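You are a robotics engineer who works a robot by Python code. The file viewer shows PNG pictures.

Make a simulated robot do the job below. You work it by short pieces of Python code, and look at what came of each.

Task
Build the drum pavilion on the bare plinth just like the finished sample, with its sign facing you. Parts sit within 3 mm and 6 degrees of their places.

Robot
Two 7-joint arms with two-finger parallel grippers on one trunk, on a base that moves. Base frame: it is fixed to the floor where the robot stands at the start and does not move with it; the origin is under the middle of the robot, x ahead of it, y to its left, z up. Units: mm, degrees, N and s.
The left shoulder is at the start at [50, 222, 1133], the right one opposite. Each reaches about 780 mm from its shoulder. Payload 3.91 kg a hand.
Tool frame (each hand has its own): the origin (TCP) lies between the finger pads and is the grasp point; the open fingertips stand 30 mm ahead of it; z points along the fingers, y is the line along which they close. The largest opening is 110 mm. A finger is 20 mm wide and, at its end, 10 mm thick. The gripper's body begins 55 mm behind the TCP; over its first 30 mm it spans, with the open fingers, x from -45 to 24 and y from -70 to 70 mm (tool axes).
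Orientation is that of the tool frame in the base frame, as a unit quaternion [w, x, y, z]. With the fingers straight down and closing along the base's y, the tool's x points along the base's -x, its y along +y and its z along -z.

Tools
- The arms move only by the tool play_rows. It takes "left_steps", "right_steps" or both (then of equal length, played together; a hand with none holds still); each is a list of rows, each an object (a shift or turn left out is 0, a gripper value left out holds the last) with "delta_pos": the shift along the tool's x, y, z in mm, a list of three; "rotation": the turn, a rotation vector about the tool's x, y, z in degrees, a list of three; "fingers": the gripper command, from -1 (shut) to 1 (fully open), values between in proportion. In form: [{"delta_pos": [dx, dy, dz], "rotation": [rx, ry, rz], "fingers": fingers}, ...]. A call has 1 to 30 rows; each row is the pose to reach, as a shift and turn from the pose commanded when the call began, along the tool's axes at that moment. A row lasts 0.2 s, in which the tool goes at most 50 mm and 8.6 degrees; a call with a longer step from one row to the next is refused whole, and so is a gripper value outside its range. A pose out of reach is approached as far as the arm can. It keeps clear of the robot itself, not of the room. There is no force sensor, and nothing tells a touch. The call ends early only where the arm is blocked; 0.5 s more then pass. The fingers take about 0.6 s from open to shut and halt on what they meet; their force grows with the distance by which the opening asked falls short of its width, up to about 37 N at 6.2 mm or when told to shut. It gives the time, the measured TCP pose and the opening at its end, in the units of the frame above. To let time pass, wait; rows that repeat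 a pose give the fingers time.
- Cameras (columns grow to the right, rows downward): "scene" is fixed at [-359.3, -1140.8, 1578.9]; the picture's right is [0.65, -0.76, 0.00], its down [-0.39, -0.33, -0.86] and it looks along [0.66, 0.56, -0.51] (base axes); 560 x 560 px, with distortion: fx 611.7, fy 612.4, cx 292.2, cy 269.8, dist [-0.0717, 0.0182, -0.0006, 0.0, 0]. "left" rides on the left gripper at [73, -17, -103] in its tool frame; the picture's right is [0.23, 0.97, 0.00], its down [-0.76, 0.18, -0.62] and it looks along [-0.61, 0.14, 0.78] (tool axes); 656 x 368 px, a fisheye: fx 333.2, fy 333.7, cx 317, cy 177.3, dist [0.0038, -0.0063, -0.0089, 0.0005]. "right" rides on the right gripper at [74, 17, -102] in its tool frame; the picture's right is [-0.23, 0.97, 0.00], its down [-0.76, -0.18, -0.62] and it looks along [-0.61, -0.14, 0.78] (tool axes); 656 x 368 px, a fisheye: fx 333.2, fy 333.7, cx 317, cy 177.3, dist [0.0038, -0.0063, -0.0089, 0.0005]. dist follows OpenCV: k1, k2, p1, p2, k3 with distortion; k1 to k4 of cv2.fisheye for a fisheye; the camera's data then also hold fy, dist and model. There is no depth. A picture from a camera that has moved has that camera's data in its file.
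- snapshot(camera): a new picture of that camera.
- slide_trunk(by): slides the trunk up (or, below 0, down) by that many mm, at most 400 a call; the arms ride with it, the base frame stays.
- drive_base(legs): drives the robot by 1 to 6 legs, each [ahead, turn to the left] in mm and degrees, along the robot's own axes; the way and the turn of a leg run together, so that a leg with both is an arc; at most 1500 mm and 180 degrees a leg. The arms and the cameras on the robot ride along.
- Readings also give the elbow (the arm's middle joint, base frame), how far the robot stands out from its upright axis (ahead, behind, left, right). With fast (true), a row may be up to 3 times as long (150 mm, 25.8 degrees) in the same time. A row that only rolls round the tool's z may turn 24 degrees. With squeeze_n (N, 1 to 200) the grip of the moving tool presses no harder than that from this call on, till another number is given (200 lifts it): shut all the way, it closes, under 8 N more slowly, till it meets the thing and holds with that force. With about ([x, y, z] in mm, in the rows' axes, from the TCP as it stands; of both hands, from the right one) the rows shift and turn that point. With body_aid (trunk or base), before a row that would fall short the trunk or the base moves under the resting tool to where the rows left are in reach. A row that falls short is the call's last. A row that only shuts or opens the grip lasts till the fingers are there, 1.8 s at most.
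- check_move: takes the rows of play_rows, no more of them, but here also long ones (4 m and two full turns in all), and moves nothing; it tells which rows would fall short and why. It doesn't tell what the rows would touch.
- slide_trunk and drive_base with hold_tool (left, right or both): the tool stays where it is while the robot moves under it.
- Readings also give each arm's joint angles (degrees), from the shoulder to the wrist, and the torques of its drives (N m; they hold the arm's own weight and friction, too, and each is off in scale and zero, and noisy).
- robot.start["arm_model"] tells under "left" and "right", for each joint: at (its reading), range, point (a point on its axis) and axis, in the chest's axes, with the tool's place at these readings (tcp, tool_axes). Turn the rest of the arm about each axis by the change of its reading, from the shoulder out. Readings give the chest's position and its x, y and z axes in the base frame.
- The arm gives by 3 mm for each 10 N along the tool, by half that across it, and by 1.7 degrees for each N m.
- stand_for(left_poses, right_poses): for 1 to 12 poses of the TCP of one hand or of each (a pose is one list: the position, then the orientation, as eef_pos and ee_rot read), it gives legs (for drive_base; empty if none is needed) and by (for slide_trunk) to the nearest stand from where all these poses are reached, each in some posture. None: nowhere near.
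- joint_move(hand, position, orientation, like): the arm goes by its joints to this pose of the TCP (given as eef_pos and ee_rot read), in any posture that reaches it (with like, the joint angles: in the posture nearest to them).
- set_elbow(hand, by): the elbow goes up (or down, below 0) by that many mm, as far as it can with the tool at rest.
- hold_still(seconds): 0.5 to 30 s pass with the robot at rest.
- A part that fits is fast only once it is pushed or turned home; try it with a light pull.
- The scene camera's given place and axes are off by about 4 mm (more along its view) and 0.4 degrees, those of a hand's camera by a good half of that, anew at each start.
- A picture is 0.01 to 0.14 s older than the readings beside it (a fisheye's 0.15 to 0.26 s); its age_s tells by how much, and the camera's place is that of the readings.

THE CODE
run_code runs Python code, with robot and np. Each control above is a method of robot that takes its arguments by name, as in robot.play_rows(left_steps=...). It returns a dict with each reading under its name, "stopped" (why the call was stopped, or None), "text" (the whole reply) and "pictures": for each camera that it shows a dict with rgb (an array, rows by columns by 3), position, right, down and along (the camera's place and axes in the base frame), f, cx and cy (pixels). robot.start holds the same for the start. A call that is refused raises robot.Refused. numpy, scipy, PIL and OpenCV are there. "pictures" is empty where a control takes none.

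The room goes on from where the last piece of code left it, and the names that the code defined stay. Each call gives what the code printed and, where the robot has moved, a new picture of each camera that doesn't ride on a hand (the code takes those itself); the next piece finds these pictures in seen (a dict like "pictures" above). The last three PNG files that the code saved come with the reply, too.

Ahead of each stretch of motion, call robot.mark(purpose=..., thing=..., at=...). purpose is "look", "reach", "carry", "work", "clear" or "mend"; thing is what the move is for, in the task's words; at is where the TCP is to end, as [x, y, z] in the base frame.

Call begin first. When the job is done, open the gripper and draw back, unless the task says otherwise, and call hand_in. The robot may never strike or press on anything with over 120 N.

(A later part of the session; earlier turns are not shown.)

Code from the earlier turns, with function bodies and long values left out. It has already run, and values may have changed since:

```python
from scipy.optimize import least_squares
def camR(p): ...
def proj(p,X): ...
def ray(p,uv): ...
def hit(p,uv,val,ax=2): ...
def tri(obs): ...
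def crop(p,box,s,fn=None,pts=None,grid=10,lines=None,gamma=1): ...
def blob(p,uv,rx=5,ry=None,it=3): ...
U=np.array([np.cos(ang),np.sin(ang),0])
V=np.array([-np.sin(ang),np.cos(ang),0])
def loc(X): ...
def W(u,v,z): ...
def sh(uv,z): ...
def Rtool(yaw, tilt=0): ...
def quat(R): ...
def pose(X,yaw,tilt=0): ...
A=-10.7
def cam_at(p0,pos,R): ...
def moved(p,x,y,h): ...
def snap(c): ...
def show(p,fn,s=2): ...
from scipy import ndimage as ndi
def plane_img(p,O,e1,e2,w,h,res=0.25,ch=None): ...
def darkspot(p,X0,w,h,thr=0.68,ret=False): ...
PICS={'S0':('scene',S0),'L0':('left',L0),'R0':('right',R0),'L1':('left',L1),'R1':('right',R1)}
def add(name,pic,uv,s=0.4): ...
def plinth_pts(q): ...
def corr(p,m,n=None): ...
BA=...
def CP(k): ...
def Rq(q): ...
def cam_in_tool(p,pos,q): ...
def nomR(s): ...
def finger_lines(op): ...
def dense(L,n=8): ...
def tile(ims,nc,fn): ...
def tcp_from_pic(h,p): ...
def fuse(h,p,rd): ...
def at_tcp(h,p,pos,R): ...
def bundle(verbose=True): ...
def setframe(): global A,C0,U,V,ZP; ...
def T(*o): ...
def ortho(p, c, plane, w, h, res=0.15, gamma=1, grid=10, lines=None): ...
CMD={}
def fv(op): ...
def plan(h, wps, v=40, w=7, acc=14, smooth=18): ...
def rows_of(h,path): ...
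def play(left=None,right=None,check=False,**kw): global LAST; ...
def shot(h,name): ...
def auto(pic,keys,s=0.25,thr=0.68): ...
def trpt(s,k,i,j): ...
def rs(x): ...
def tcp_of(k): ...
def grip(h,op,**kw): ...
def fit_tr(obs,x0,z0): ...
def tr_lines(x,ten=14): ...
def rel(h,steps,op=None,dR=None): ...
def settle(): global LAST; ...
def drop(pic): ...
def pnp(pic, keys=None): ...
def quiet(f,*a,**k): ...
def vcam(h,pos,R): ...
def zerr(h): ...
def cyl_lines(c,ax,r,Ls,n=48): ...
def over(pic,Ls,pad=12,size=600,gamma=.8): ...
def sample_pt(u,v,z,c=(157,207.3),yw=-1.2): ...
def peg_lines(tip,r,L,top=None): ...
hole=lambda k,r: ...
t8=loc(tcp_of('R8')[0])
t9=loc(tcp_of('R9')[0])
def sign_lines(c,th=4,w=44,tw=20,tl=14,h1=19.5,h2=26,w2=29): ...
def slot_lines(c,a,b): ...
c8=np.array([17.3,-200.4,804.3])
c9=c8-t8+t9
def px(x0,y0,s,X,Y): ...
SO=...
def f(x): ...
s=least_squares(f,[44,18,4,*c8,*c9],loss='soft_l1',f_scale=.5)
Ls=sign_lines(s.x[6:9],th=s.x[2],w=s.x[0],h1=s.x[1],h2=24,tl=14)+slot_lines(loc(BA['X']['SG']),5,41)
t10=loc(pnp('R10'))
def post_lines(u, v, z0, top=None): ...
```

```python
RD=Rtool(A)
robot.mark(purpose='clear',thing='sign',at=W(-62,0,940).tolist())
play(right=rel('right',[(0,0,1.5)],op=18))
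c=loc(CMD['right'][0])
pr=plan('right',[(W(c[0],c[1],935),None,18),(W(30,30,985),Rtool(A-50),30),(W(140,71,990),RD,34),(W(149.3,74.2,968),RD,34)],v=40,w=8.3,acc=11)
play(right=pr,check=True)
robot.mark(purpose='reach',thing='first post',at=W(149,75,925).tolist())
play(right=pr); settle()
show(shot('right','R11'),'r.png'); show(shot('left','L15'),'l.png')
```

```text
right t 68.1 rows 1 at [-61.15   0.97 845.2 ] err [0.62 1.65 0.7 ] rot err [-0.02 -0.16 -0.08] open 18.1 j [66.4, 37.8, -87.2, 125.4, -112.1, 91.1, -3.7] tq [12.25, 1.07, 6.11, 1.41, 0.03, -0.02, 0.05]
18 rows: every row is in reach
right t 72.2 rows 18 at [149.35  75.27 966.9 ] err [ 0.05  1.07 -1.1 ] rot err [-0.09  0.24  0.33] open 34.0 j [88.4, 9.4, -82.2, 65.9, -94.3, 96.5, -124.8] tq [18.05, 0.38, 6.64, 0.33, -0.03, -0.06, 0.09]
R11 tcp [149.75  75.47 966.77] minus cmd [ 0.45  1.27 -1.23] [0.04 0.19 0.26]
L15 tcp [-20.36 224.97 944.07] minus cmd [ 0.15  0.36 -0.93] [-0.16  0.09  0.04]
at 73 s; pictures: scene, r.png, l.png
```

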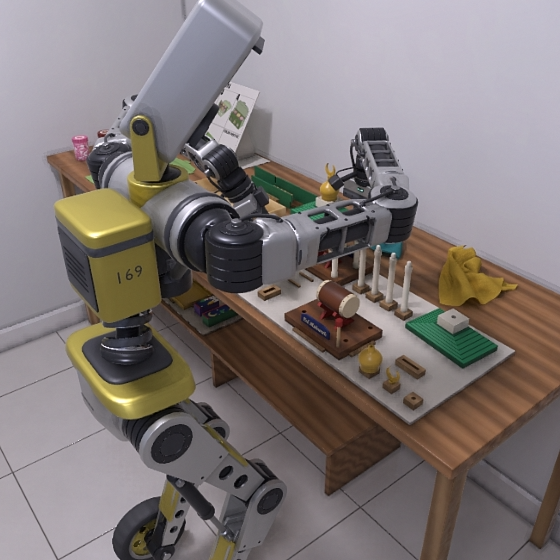

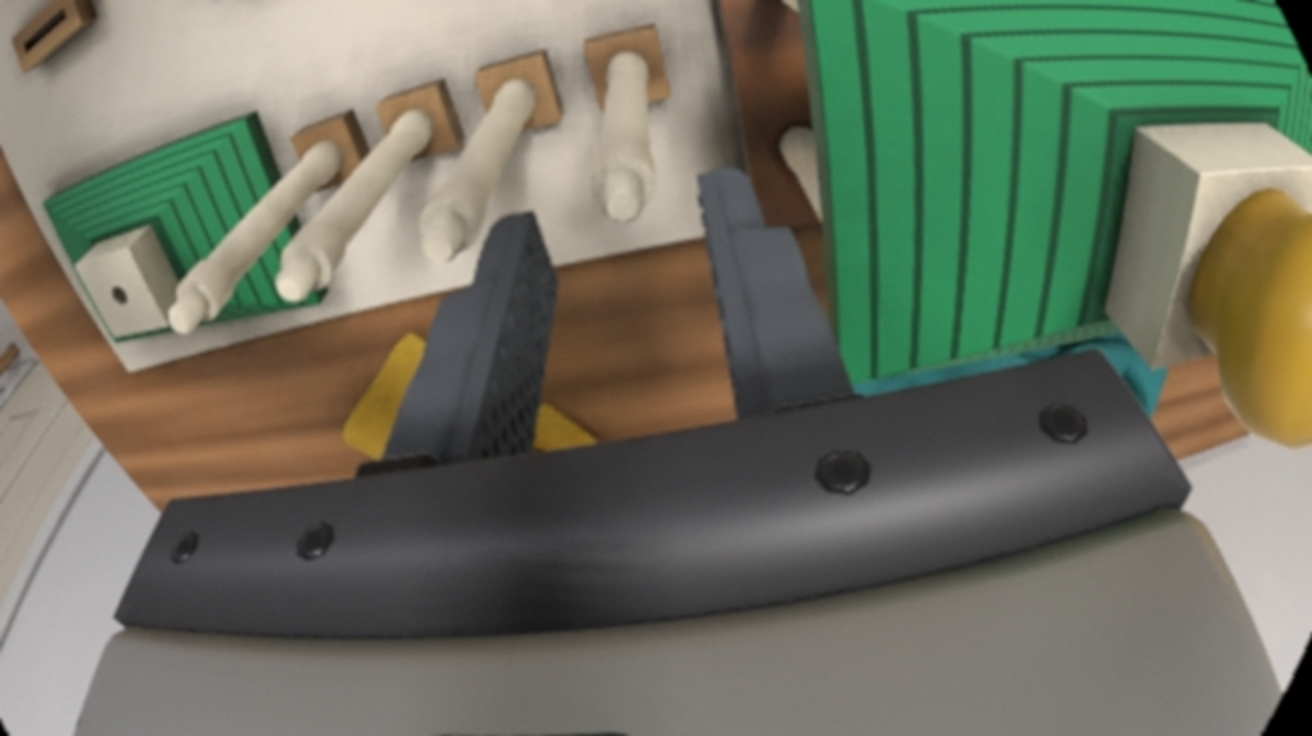

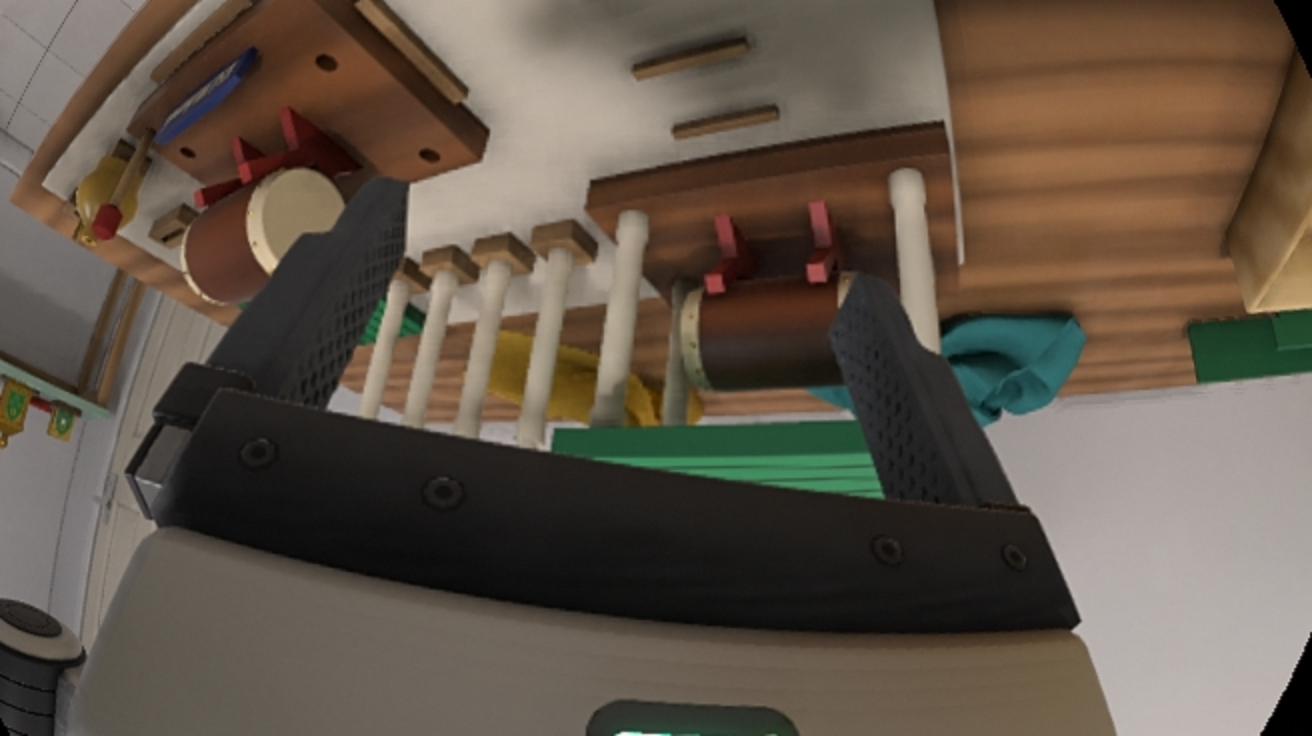

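```python
drop('L15')
ims=[]
for u,v in((311,98),(222,118),(149,139),(93,156)): ims.append(crop(PICS['R11'][1],(u-20,v-22,u+20,v+18),9,gamma=2.0,pts=proj(CP('R11'),[BA['X'][k] for k in('p1top','p2top','p3top')])))
for u,v in((313,35),(257,48),(206,62),(162,78)): ims.append(crop(PICS['R11'][1],(u-20,v-22,u+20,v+18),9,gamma=1.3))
tile(ims,4,'a.png'); print(proj(CP('R11'),BA['X']['roofhole']))
```

```text
[[ 58.06 147.6 ]]
at 73 s; pictures: a.png
```

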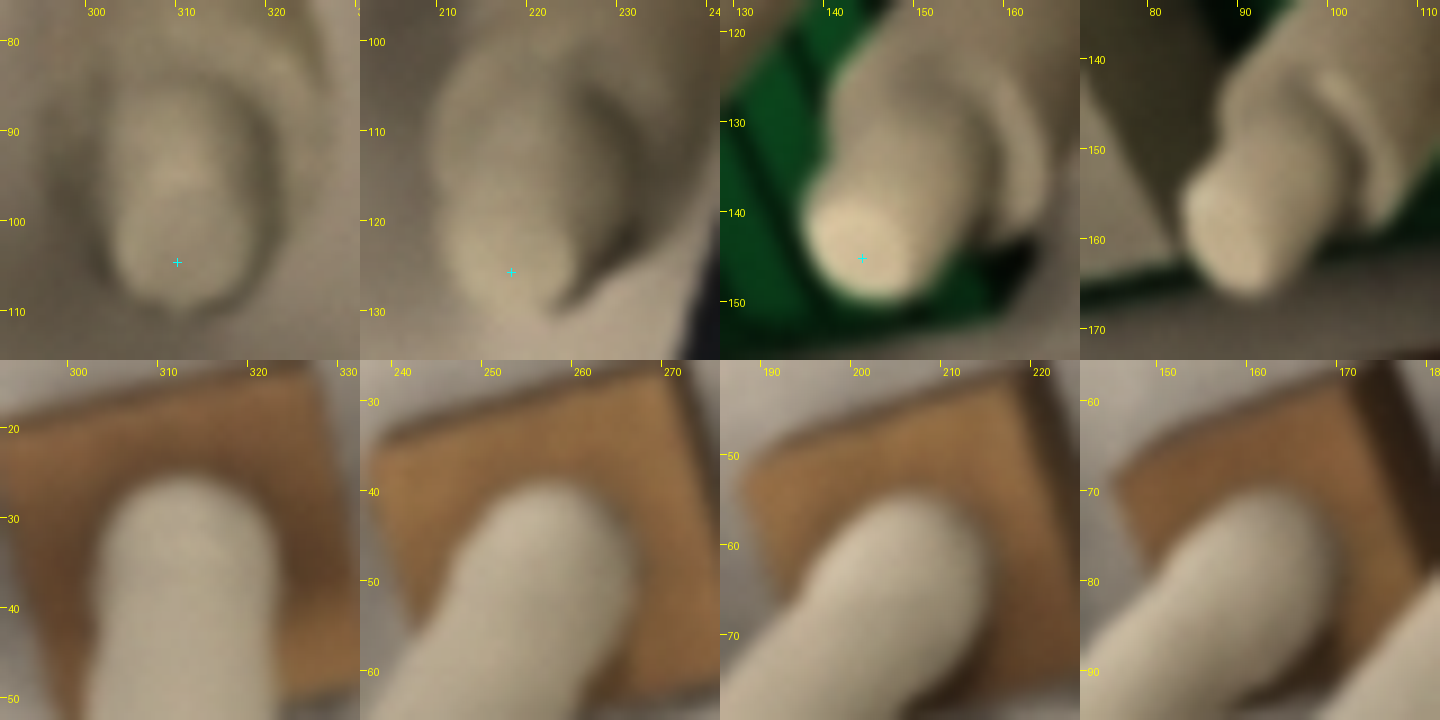

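```python
for k,uv in (('p1top',(311,103.3)),('p2top',(218.5,124.7)),('p3top',(144,144.5)),('p4top',(89.3,161))): add(k,'R11',uv,0.7)
add('p4top','S0',(408.7,261.6),0.7); add('roofhole','R11',(59.3,147),0.6)
bundle(['R11','L9']); setframe()
for k in ('p1top','p2top','p3top','p4top','roofhole'): print(k,loc(BA['X'][k]))
t=loc(tcp_of('R11')[0]); c=loc(CMD['right'][0]); print(t,c); OFFP=t-c
p=loc(BA['X']['p1top']); tgt=W(p[0]-OFFP[0],p[1]-OFFP[1],926); RD=Rtool(A)
play(right=plan('right',[(tgt,RD,28)],v=22,acc=10)+[(tgt,RD,0)],squeeze_n=22); settle()
shot('right','R12'); crop(PICS['R12'][1],(230,20,400,200),5,'a.png',gamma=1)
```

```text
cost 58.4 260 finger [ 9.62  0.74 29.34]
q [ 535.55 -500.19  808.64  -10.64   36.01   68.14   24.08  -61.88  -62.01  -72.14] sd [0.28 0.23 0.65 0.06]
scene [ 0.71 -0.45  0.81 -0.07 -0.33 -0.11  0.  ] sd [2.97 3.03 2.72 0.13 0.12 0.14]
left [ 0.56 -1.34 -5.98 -0.09  0.02  0.07 -0.01] sd [0.23 0.45 0.61 0.08 0.06 0.05]
right [ 2.06  3.57  6.9  -0.18  0.06  0.    0.  ] sd [0.25 0.48 0.64 0.1  0.08 0.06]
L9 [-0.01 -0.18 -0.08 -0.    0.01  0.  ] worst (0.63, 'p2top')
R11 [ 0.03 -0.33  0.31 -0.02 -0.   -0.01] worst (0.29, 'roofhole')
p1top [148.12  74.78 928.93]
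p2top [148.2   28.45 928.9 ]
p3top [148.12 -17.77 928.63]
p4top [148.02 -63.48 928.56]
roofhole [ 161.38 -186.43  846.01]
[149.65  74.97 967.09] [149.1   74.06 968.  ]
right t 74.5 rows 5 at [145.95  73.72 924.7 ] err [-1.62 -0.15 -1.3 ] rot err [-0.09  0.24  0.2 ] open 14.7 j [84.5, 10.0, -84.4, 67.0, -96.7, 92.4, -124.4] tq [18.77, -0.49, 6.72, 0.3, 0.11, 0.05, 0.06]
R12 tcp [146.5   73.87 925.16] minus cmd [-1.07 -0.   -0.84] [-0.11  0.22  0.23]
at 75 s; pictures: scene, a.png
```

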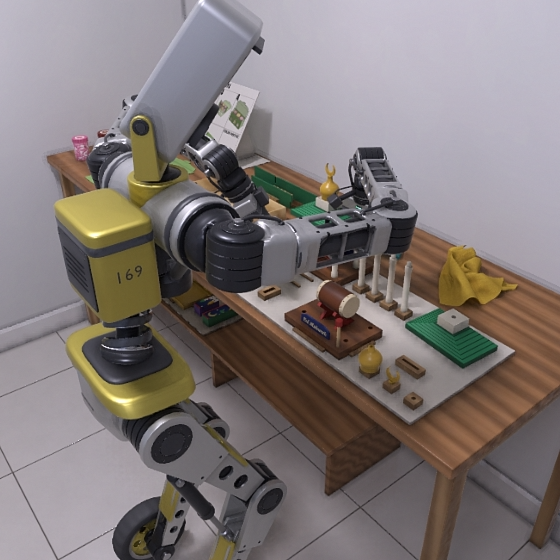

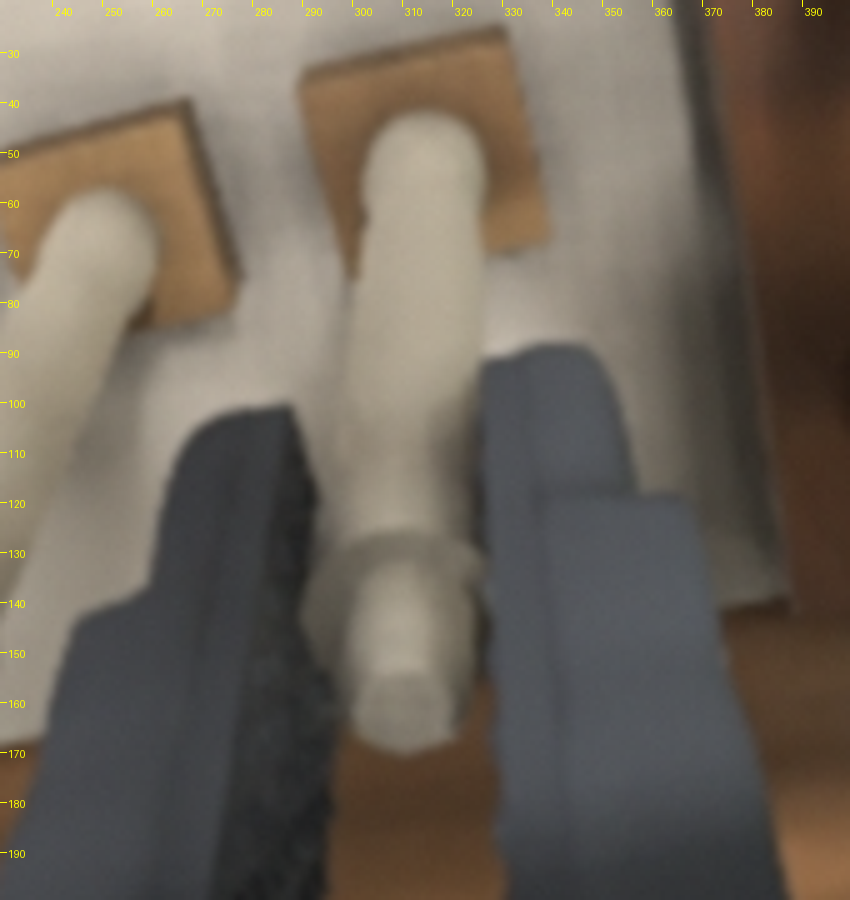

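```python
robot.mark(purpose='carry',thing='first post',at=W(-37,68,931).tolist())
c=loc(CMD['right'][0])
pr=plan('right',[(W(c[0],c[1],975),),(W(40,74,982),),(W(-37,67.4,975),),(W(-37,67.4,950),)],v=38,acc=10)
play(right=pr); settle()
show(shot('right','R13'),'r.png'); shot('left','L15'); shot('scene','S3')
tile([crop(PICS['R13'][1],(280,15,350,185),5,gamma=1),crop(PICS['L15'][1],(70,10,200,185),5,gamma=1)],2,'a.png')
```

```text
right t 77.5 rows 11 at [-37.42  68.36 950.9 ] err [-0.42  0.96  0.9 ] rot err [0.02 0.23 0.2 ] open 14.8 j [83.9, 23.0, -82.5, 116.5, -92.6, 97.0, -88.0] tq [13.66, 0.22, 6.96, -0.12, -0.02, -0.05, 0.01]
R13 tcp [-37.36  67.76 950.95] minus cmd [-0.36  0.36  0.95] [0.04 0.2  0.17]
L15 tcp [-20.52 224.76 944.07] minus cmd [ 0.16  0.25 -0.93] [-0.13  0.02  0.05]
at 78 s; pictures: scene, r.png, a.png
```

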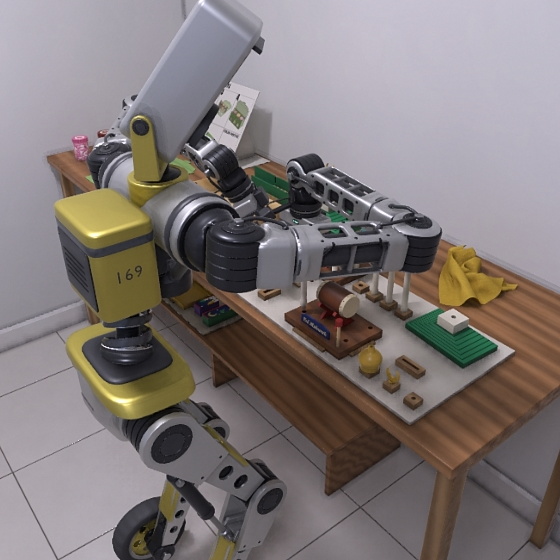

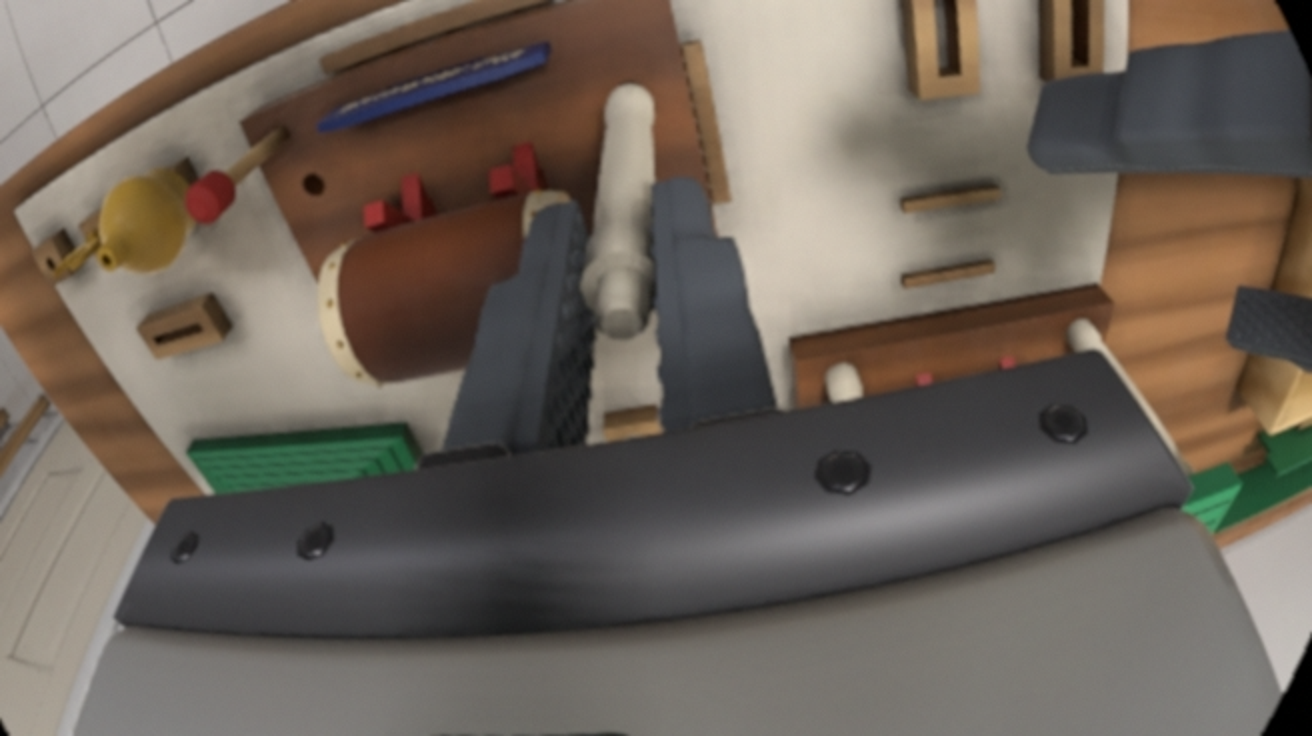

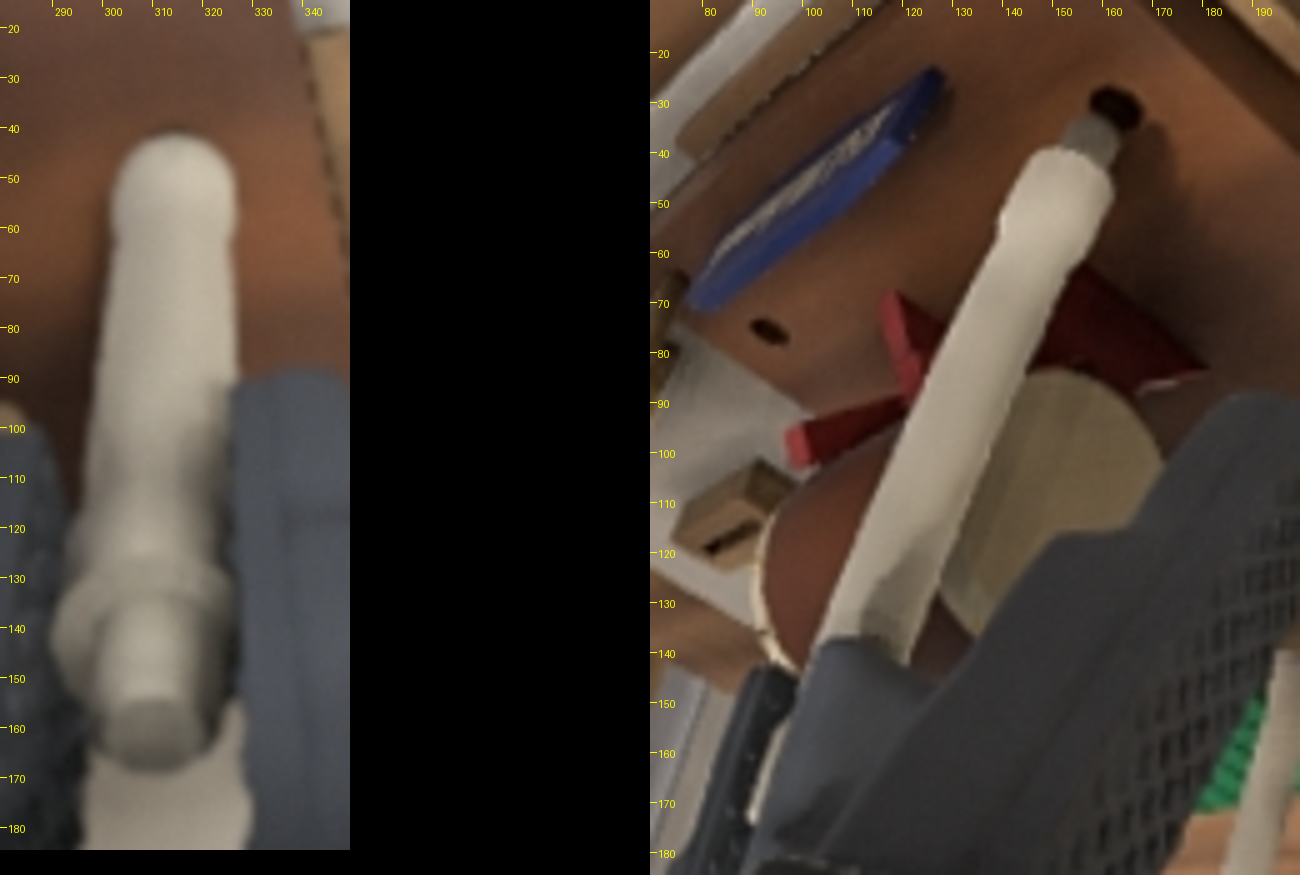

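```python
def edges(pic,c,r,ch=2,span=3.0):
    # silhouette edges of a bright upright cylinder at local point c; returns lateral offset (mm), width, lateral unit vector (local)
    p=CP(pic); X=W(*c); d=X-p['position']; d[2]=0; d/=np.linalg.norm(d); e=np.array([-d[1],d[0],0])
    s=np.arange(-r-span,r+span,0.05); prof=0
    g=p['rgb'][...,ch].astype(np.float32); g=(g/255)**2.2
    for dz in(-1.5,0,1.5):
        uv=proj(p,X+s[:,None]*e+[0,0,dz]); prof=prof+ndi.map_coordinates(g,[uv[:,1],uv[:,0]],order=3)
    prof=np.maximum(prof,1e-6)**(1/1.6)
    gr=np.abs(ndi.gaussian_filter1d(prof,4,order=1)); out=[]
    for sg in(-1,1):
        m=(np.abs(s-sg*r)<span-.3); i=np.argmax(gr*m); w=np.clip(gr-0.5*gr[i],0,None)*(np.abs(s-s[i])<1.6); out.append((w*s).sum()/w.sum())
    return (out[0]+out[1])/2,out[1]-out[0],np.array([e@U,e@V])
def fit_axis(c0,z0,obs,prior=0.01,ch=2):
    # obs: list of (pic,[heights above z0],radius,weight); returns axis at z0 and slope
    x=np.array([c0[0],c0[1],0,0.])
    for it in range(2):
        Aa=[];b=[];info=[]
        for pic,hs,r,w in obs:
            for h in hs:
                c=np.r_[x[:2]+x[2:]*h,z0+h]; o,wd,e=edges(pic,c,r,ch)
                ww=w*(1 if abs(wd-2*r)<1.2 else 0.05); Aa.append(ww*np.r_[e,e*h]); b.append(ww*o); info.append((pic,h,round(o,2),round(wd,1)))
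        Aa+=[[0,0,.25/prior,0],[0,0,0,.25/prior]]; b+=[-x[2]*.25/prior,-x[3]*.25/prior]
        x=x+np.linalg.lstsq(np.array(Aa),np.array(b),rcond=None)[0]
    print(' '.join('%s@%d:%.2f/%.1f'%i for i in info)); print('axis at base',x[:2],'lean deg',np.degrees(x[2:])); return x
auto('R13',['NR']); add('dometop','R13',(53,129.3),0.7); auto('L15',['NR','FL']); pnp('L15'); t=loc(pnp('R13'))
zc=t[2]-122.6
x=fit_axis((-36,68),zc,[('R13',[4,8],7.5,1),('R13',[20,30,40,50],6.5,1),('L15',[4,8],7.5,1),('L15',[20,30,55,65],6.5,1)])
print('collar z',zc,'hole',loc(BA['X']['NL']))
Ls=sum([cyl_lines(np.r_[x[:2]+x[2:]*h,zc+h],(0,0,1),r,[0]) for h,r in((-12,3.7),(0,7.5),(11,7.5))],[])+hole('NL',5.2)
tile([over(k,Ls,pad=6,size=480,gamma=1) for k in('R13','L15','S3')],3,'a.png')
```

```text
R13 NR [156.37  91.91] off [ 0.79 -0.92  0.  ] [10.  10.2]
L15 NR [93.34 75.9 ] off [0.49 0.84 0.  ] [10.2 10.6]
L15 FL [214.16  77.66] off [ 0.84 -0.4   0.  ] [10.6 10.8]
L15 pnp tcp [-21.29 225.18 944.19] minus cmd [-0.6   0.67 -0.81] res 0.82
R13 pnp tcp [-37.91  68.27 950.43] minus cmd [-0.91  0.87  0.43] res 0.27
R13@4:-0.02/16.2 R13@8:-0.03/16.2 R13@20:-0.02/14.3 R13@30:-0.12/14.2 R13@40:-0.03/14.3 R13@50:-0.19/14.4 L15@4:-0.03/16.1 L15@8:0.03/16.1 L15@20:0.06/13.7 L15@30:0.06/14.1 L15@55:-0.00/14.0 L15@65:-0.03/14.2
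axis at base [-37.28  68.55] lean deg [-0.02 -0.01]
collar z 827.82987862974 hole [-36.01  68.14 808.64]
at 78 s; pictures: a.png
```

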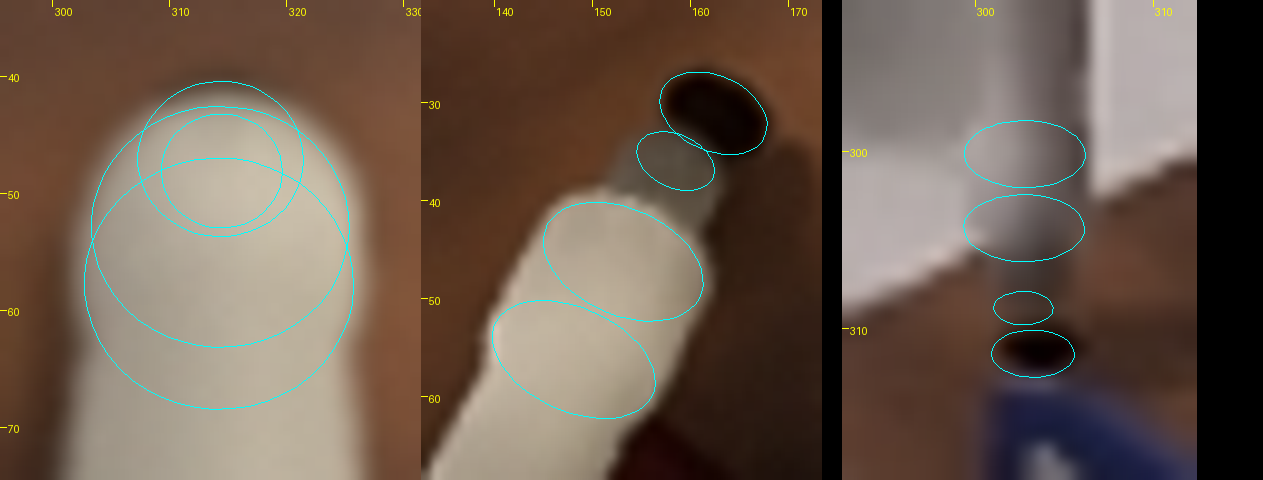

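```python
def insert(h,du,dv,first,rest,lim=1.8):
    play(**{h:rel(h,[(du,dv,-2),(du,dv,-first*.45),(du,dv,-first*.72),(du,dv,-first)])})
    ok=zerr(h)<lim
    if ok: play(**{h:rel(h,[(0,0,-rest*.4),(0,0,-rest*.75),(0,0,-rest)])})
    else: print('RESISTANCE')
    settle(); return ok
insert('right',1.1,-.4,12,10,lim=2.4)
shot('right','t'); quiet(auto,'t',['NR']); t2=loc(pnp('t')); shot('left','t2')
print('collar z',t2[2]-122.6)
tile([crop(PICS['R13'][1],(280,15,350,185),4),crop(PICS['t'][1],(280,15,350,185),4),crop(PICS['t2'][1],(120,10,200,100),7)],3,'a.png'); drop('t'); drop('t2')
```

```text
right t 79.1 rows 4 at [-36.24  68.07 937.4 ] err [-0.34  1.07 -0.6 ] rot err [-0.1   0.12  0.2 ] open 14.8 j [82.6, 23.1, -83.8, 116.1, -94.4, 96.0, -88.5] tq [13.37, 0.2, 7.0, 0.24, 0.0, -0.07, 0.04]
right t 79.9 rows 3 at [-35.92  68.54 931.3 ] err [-0.02  1.54  3.3 ] rot err [0.25 0.21 0.2 ] open 14.8 j [81.9, 23.2, -84.4, 116.1, -95.4, 95.3, -88.8] tq [10.81, -0.16, 4.41, -0.32, -0.35, -0.08, 0.01]
t tcp [-35.68  69.08 931.72] minus cmd [0.22 2.08 3.72] [0.2  0.18 0.13]
t pnp tcp [-36.16  68.82 931.74] minus cmd [-0.26  1.82  3.74] res 0.06
t2 tcp [-20.88 224.84 943.99] minus cmd [-0.2   0.34 -1.01] [-0.18  0.03  0.04]
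collar z 809.1418392145582
at 80 s; pictures: scene, a.png
```

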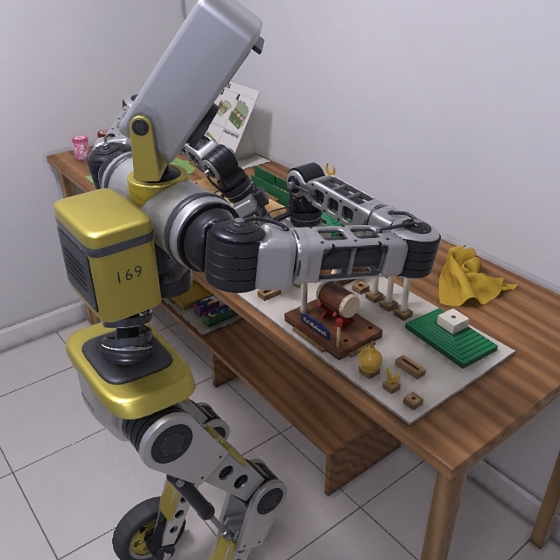

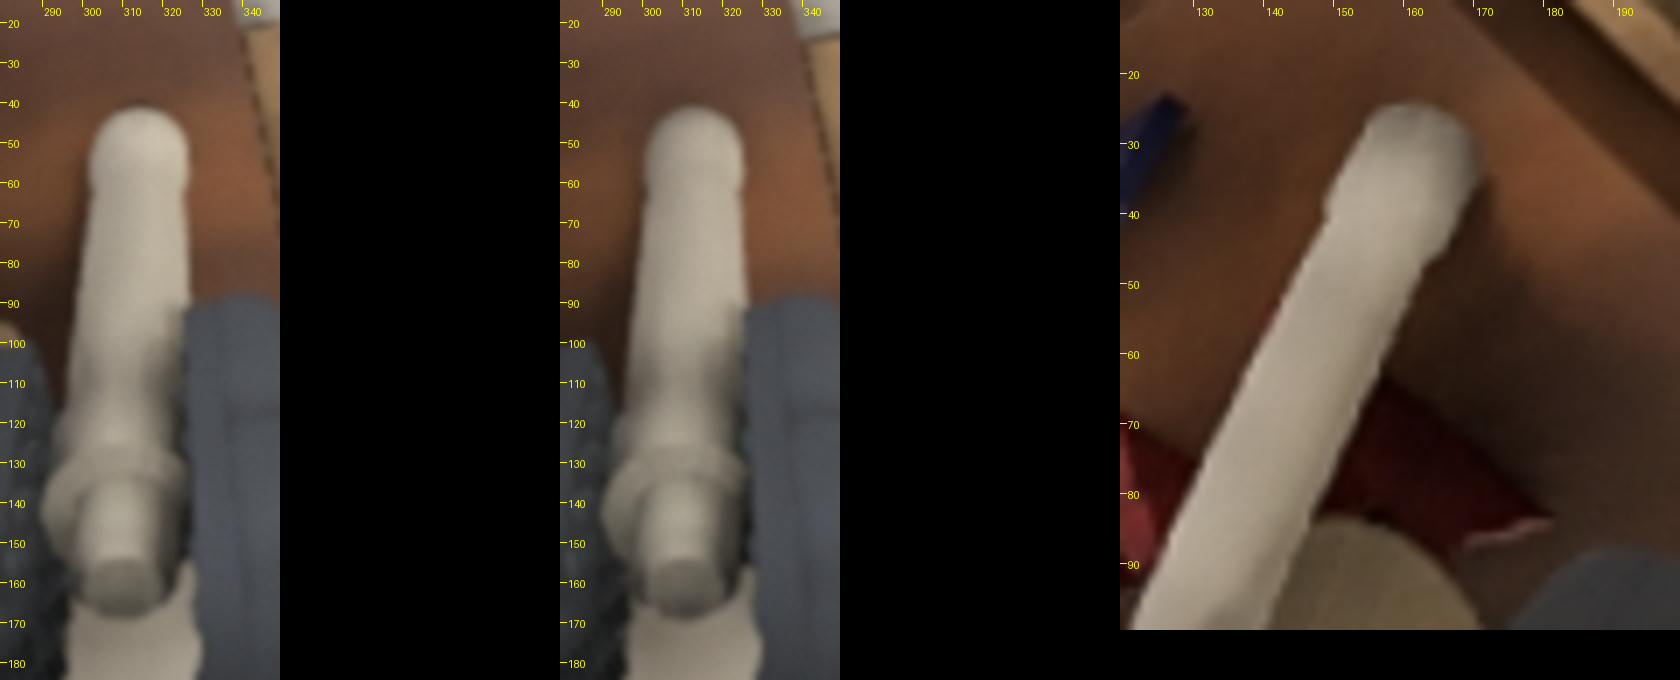

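```python
def release_and_fetch(prev,name,tgt,via):
    c=loc(CMD['right'][0])
    robot.mark(purpose='clear',thing=prev,at=W(c[0],c[1],985).tolist())
    play(right=rel('right',[(0,0,2.5)],op=30))
    pr=plan('right',[(W(c[0],c[1],990),RD,32)]+[(W(*v),RD,32) for v in via]+[(W(tgt[0],tgt[1],988),RD,32),(W(*tgt),RD,28)],v=40,acc=11,smooth=16)
    robot.mark(purpose='reach',thing=name,at=W(*tgt).tolist())
    play(right=pr+[(W(*tgt),RD,0)],squeeze_n=22); settle()
release_and_fetch('first post','second post',(148.2,-64,926),[])
shot('right','R14'); shot('left','t'); tile([crop(PICS['R14'][1],(230,20,400,200),4),crop(PICS['t'][1],(70,10,240,190),4)],2,'a.png'); drop('t')
```

```text
right t 81.0 rows 1 at [-35.83  69.67 929.5 ] err [ 0.07  2.67 -1.  ] rot err [0.25 0.21 0.09] open 29.8 j [81.8, 23.2, -84.5, 116.1, -95.6, 95.2, -88.7] tq [13.93, -0.27, 7.04, 0.43, 0.04, 0.02, 0.08]
right t 84.7 rows 14 at [146.84 -62.05 924.1 ] err [-1.36  1.95 -1.9 ] rot err [0.14 0.22 0.2 ] open 14.9 j [82.4, 31.3, -81.7, 79.3, -97.1, 93.2, -133.7] tq [17.18, 0.73, 7.15, 0.54, 0.07, 0.02, 0.06]
R14 tcp [147.   -62.69 923.99] minus cmd [-1.2   1.31 -2.01] [0.03 0.17 0.23]
t tcp [-20.53 224.81 944.07] minus cmd [ 0.16  0.31 -0.93] [-0.13  0.02  0.06]
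at 85 s; pictures: scene, a.png
```

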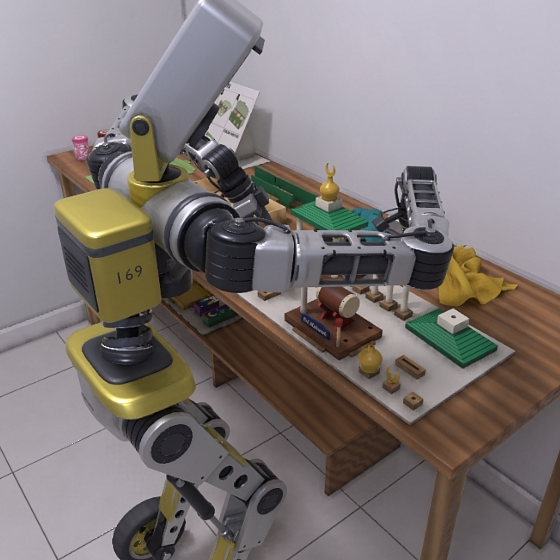

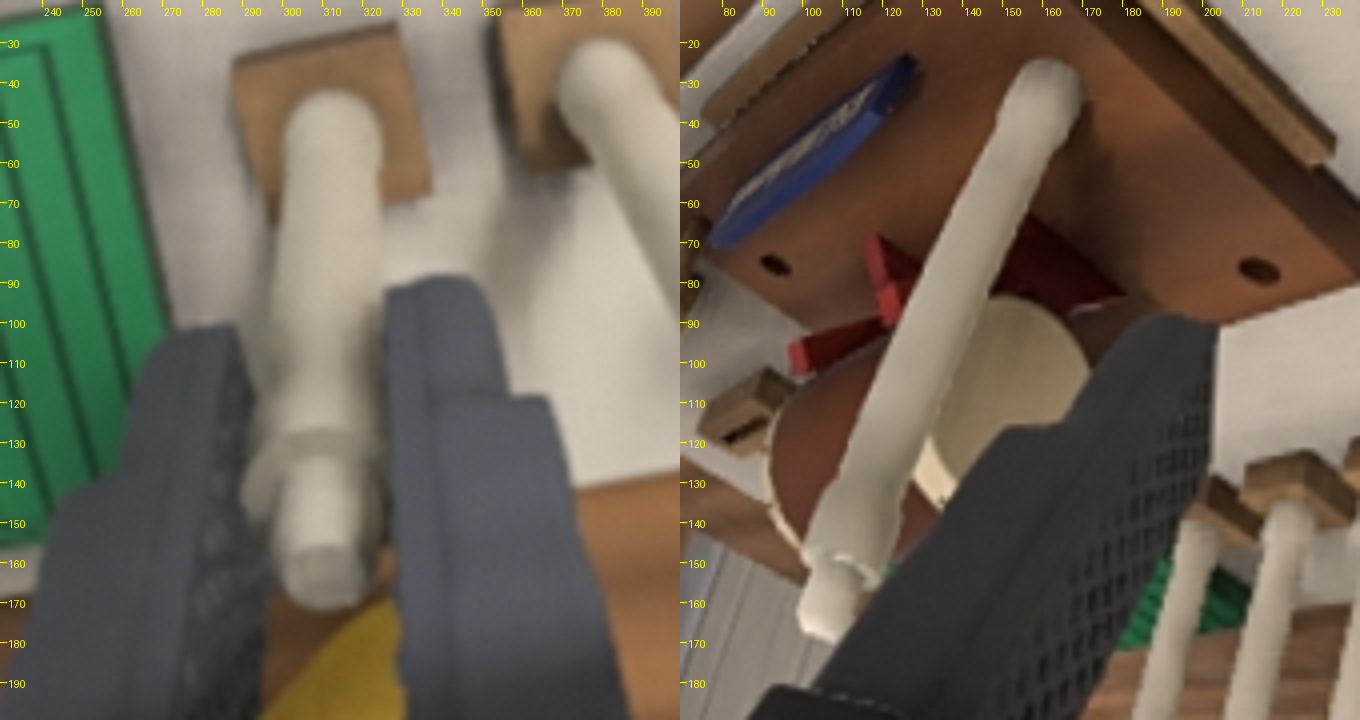

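```python
robot.mark(purpose='carry',thing='second post',at=W(-36,-68,931).tolist())
c=loc(CMD['right'][0])
pr=plan('right',[(W(c[0],c[1],975),),(W(40,-74,982),),(W(-36.2,-69,975),),(W(-36.2,-69,949),)],v=36,acc=9)
play(right=pr); settle()
show(shot('right','R15'),'r.png'); shot('left','L16'); shot('scene','S4')
tile([crop(PICS['R15'][1],(280,15,350,185),4,gamma=1),crop(PICS['L16'][1],(30,55,130,185),5,gamma=1),crop(PICS['S4'][1],(315,280,385,360),8,gamma=1)],3,'a.png')
```

```text
right t 87.9 rows 12 at [-36.74 -67.86 948.3 ] err [-0.54  1.14 -0.7 ] rot err [0.14 0.22 0.2 ] open 14.8 j [79.9, 51.5, -78.7, 128.1, -92.7, 96.6, -105.2] tq [11.42, 0.24, 6.37, -0.01, -0.03, -0.04, 0.02]
R15 tcp [-36.93 -67.97 948.73] minus cmd [-0.73  1.03 -0.27] [0.09 0.2  0.26]
L16 tcp [-20.53 224.81 944.07] minus cmd [ 0.16  0.31 -0.93] [-0.13  0.02  0.06]
at 88 s; pictures: scene, r.png, a.png
```

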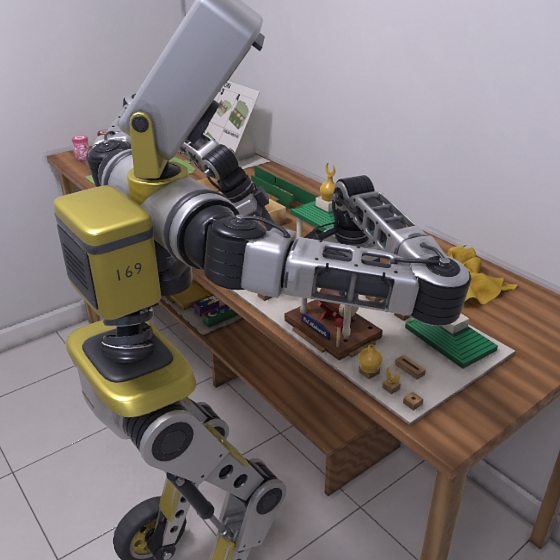

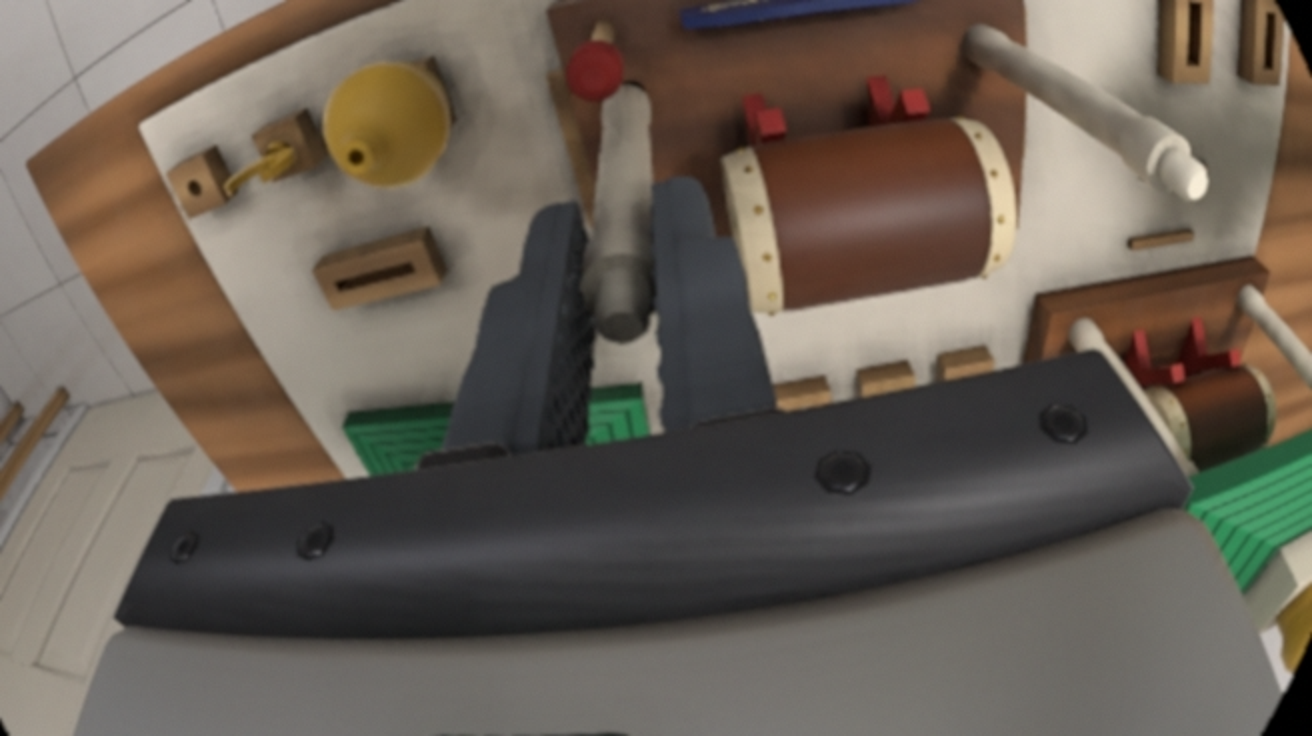

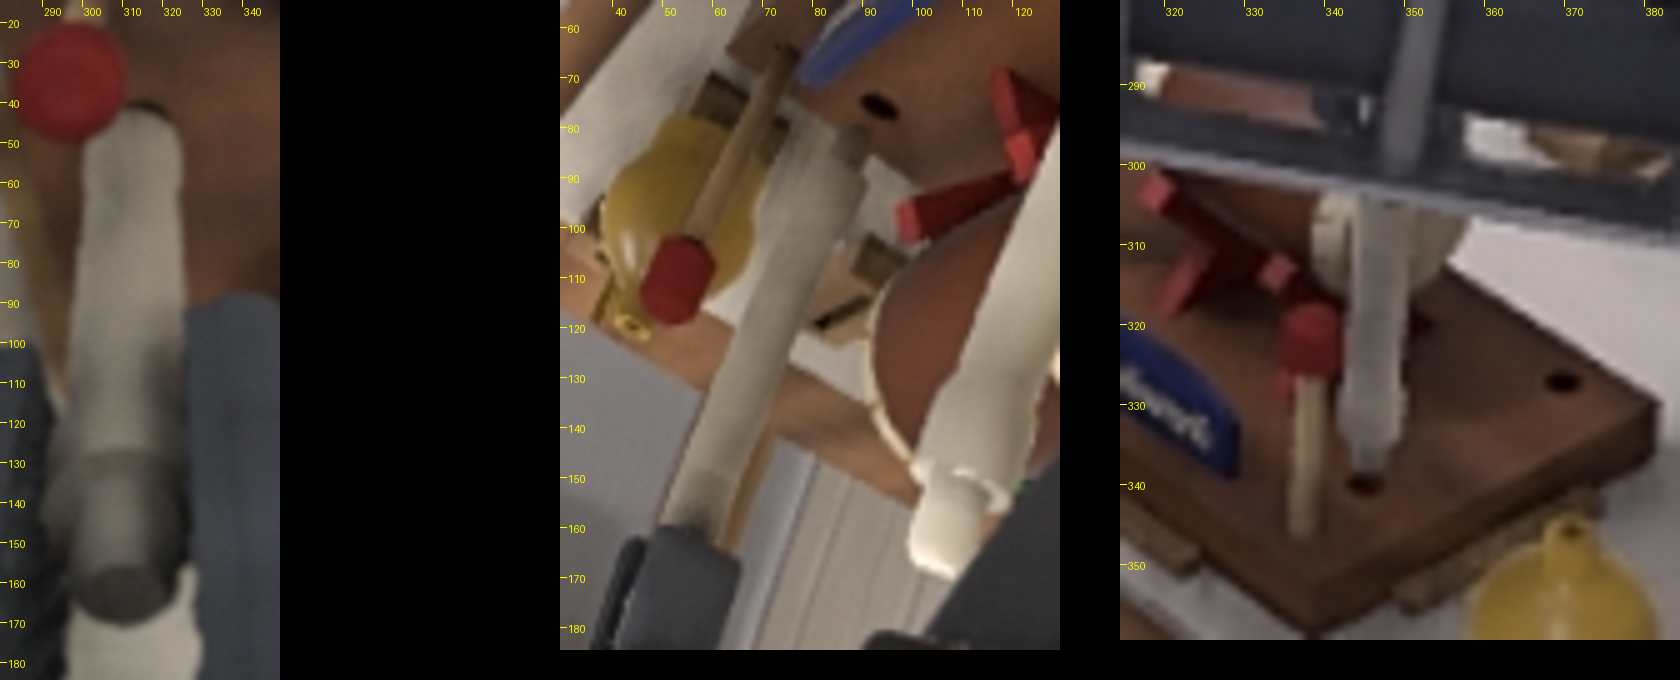

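```python
def spot(pic,k,r,s=0.4,thr=0.7):
    p=CP(pic); X=BA['X'][k]
    for it in range(2):
        im,XX=plane_img(p,X,-V,-U,2*r,2*r,0.1); g=im[...,0].astype(float)
        rr=np.linalg.norm(XX-X,axis=2); bg=np.median(g[(rr>.8*r)&(rr<r)]); mn=np.percentile(g[rr<.7*r],8)
        m=(g<(bg+mn)/2)&(rr<r); lab,n=ndi.label(m); kk=np.argmax(ndi.sum(m,lab,range(1,n+1)))+1; X=XX[lab==kk].mean(0)
    uv=proj(p,X)[0]; print(pic,k,uv,'off',loc(X)-loc(BA['X'][k]),'dia',round(2*np.sqrt((lab==kk).sum()*.01/np.pi),1)); add(k,pic,uv,s)
spot('R15','dometop',5); spot('R15','beabase',8); auto('L16',['NR','FL'])
pnp('L16'); t=loc(pnp('R15')); zc=t[2]-121.8
x=fit_axis((-36,-68),zc,[('R15',[9],8,.5),('R15',[20,30,40,50],7,1),('L16',[45,55,65,75],7,1)])
print('collar z',zc,'hole',loc(BA['X']['NR']))
Ls=sum([cyl_lines(np.r_[x[:2]+x[2:]*h,zc+h],(0,0,1),r,[0]) for h,r in((-12,3.7),(0,8),(11,8),(60,7))],[])+hole('NR',5.2)
tile([over(k,Ls,pad=6,size=700,gamma=1) for k in('R15','L16','S4')],3,'a.png')
```

```text
R15 dometop [177.62  78.2 ] off [ 0.2   0.74 -0.  ] dia 5.1
R15 beabase [96.92 93.7 ] off [-0.29  1.65 -0.  ] dia 7.5
L16 NR [93.43 76.03] off [0.73 0.72 0.  ] [10.4 10.6]
L16 FL [214.28  77.33] off [0.5  0.13 0.  ] [10.4 10.4]
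L16 pnp tcp [-21.26 225.05 944.4 ] minus cmd [-0.57  0.54 -0.6 ] res 0.44
R15 pnp tcp [-37.21 -68.34 949.45] minus cmd [-1.01  0.66  0.45] res 1.01
R15@9:0.04/16.0 R15@20:-0.08/14.8 R15@30:-0.03/14.2 R15@40:0.11/14.1 R15@50:-0.06/14.3 L16@45:-0.09/14.2 L16@55:-0.00/14.7 L16@65:0.01/14.4 L16@75:-0.02/14.1
axis at base [-37.51 -68.94] lean deg [0.18 0.15]
collar z 827.6542708587498 hole [-36.01 -68.14 808.64]
at 88 s; pictures: a.png
```

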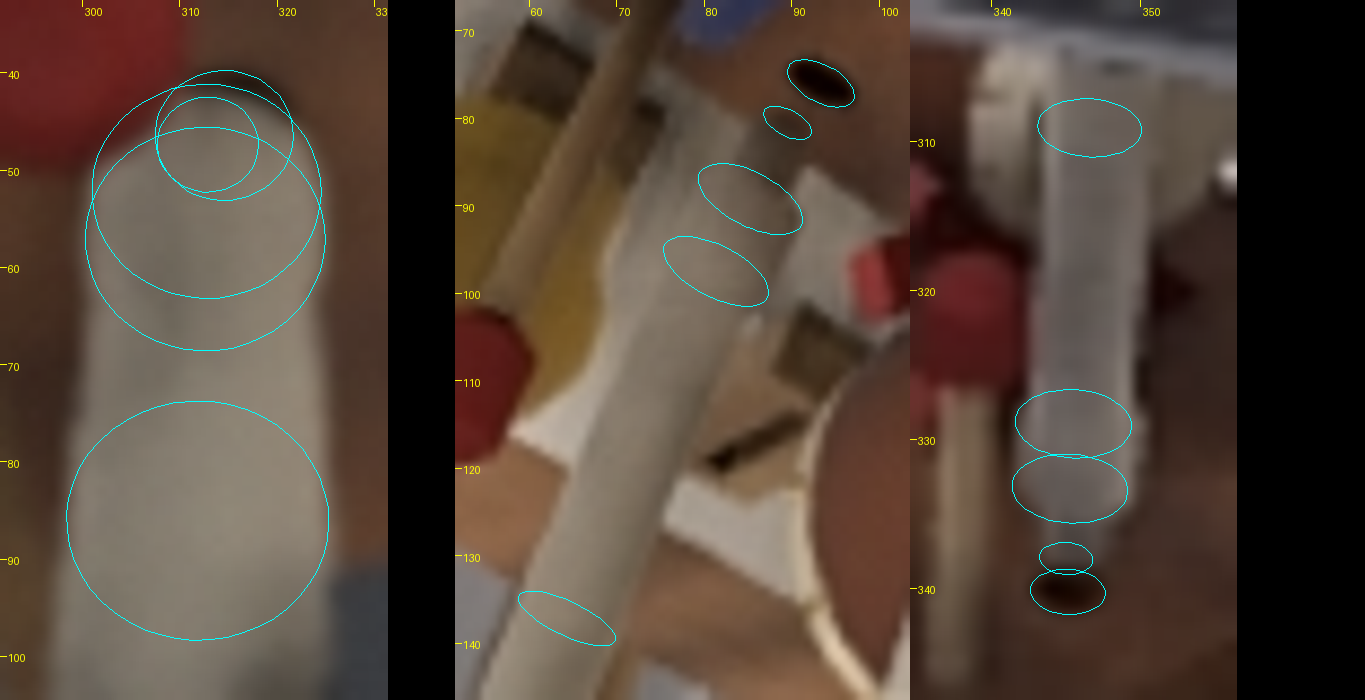

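```python
insert('right',0.9,0.6,12,9.5,lim=2.0)
shot('right','t'); quiet(spot,'t','dometop',5); quiet(spot,'t','beabase',8); t2=loc(pnp('t')); shot('left','t2')
print('collar z',t2[2]-121.8)
tile([crop(PICS['R15'][1],(280,15,350,185),4),crop(PICS['t'][1],(280,15,350,185),4),crop(PICS['t2'][1],(50,50,130,140),7)],3,'a.png'); drop('t'); drop('t2')
```

```text
right t 89.5 rows 4 at [-36.3  -68.59 936.1 ] err [-1.   -0.19 -0.9 ] rot err [0.14 0.22 0.2 ] open 14.8 j [78.4, 51.3, -79.7, 127.6, -94.8, 95.4, -105.7] tq [11.42, 1.4, 6.35, -0.03, 0.07, 0.02, 0.0]
right t 90.3 rows 3 at [-34.91 -66.8  930.  ] err [0.39 1.6  2.5 ] rot err [-0.21  0.25  0.32] open 14.8 j [77.6, 51.1, -80.3, 127.3, -96.1, 94.9, -105.8] tq [9.72, 0.12, 4.51, -0.16, -0.24, -0.22, 0.07]
t tcp [-34.51 -66.54 930.41] minus cmd [0.79 1.86 2.91] [-0.16  0.22  0.32]
t pnp tcp [-35.16 -66.69 930.5 ] minus cmd [0.14 1.71 3.  ] res 0.42
t2 tcp [-20.85 224.9  943.98] minus cmd [-0.16  0.4  -1.02] [-0.21 -0.01  0.05]
collar z 808.6976070715052
at 91 s; pictures: scene, a.png
```

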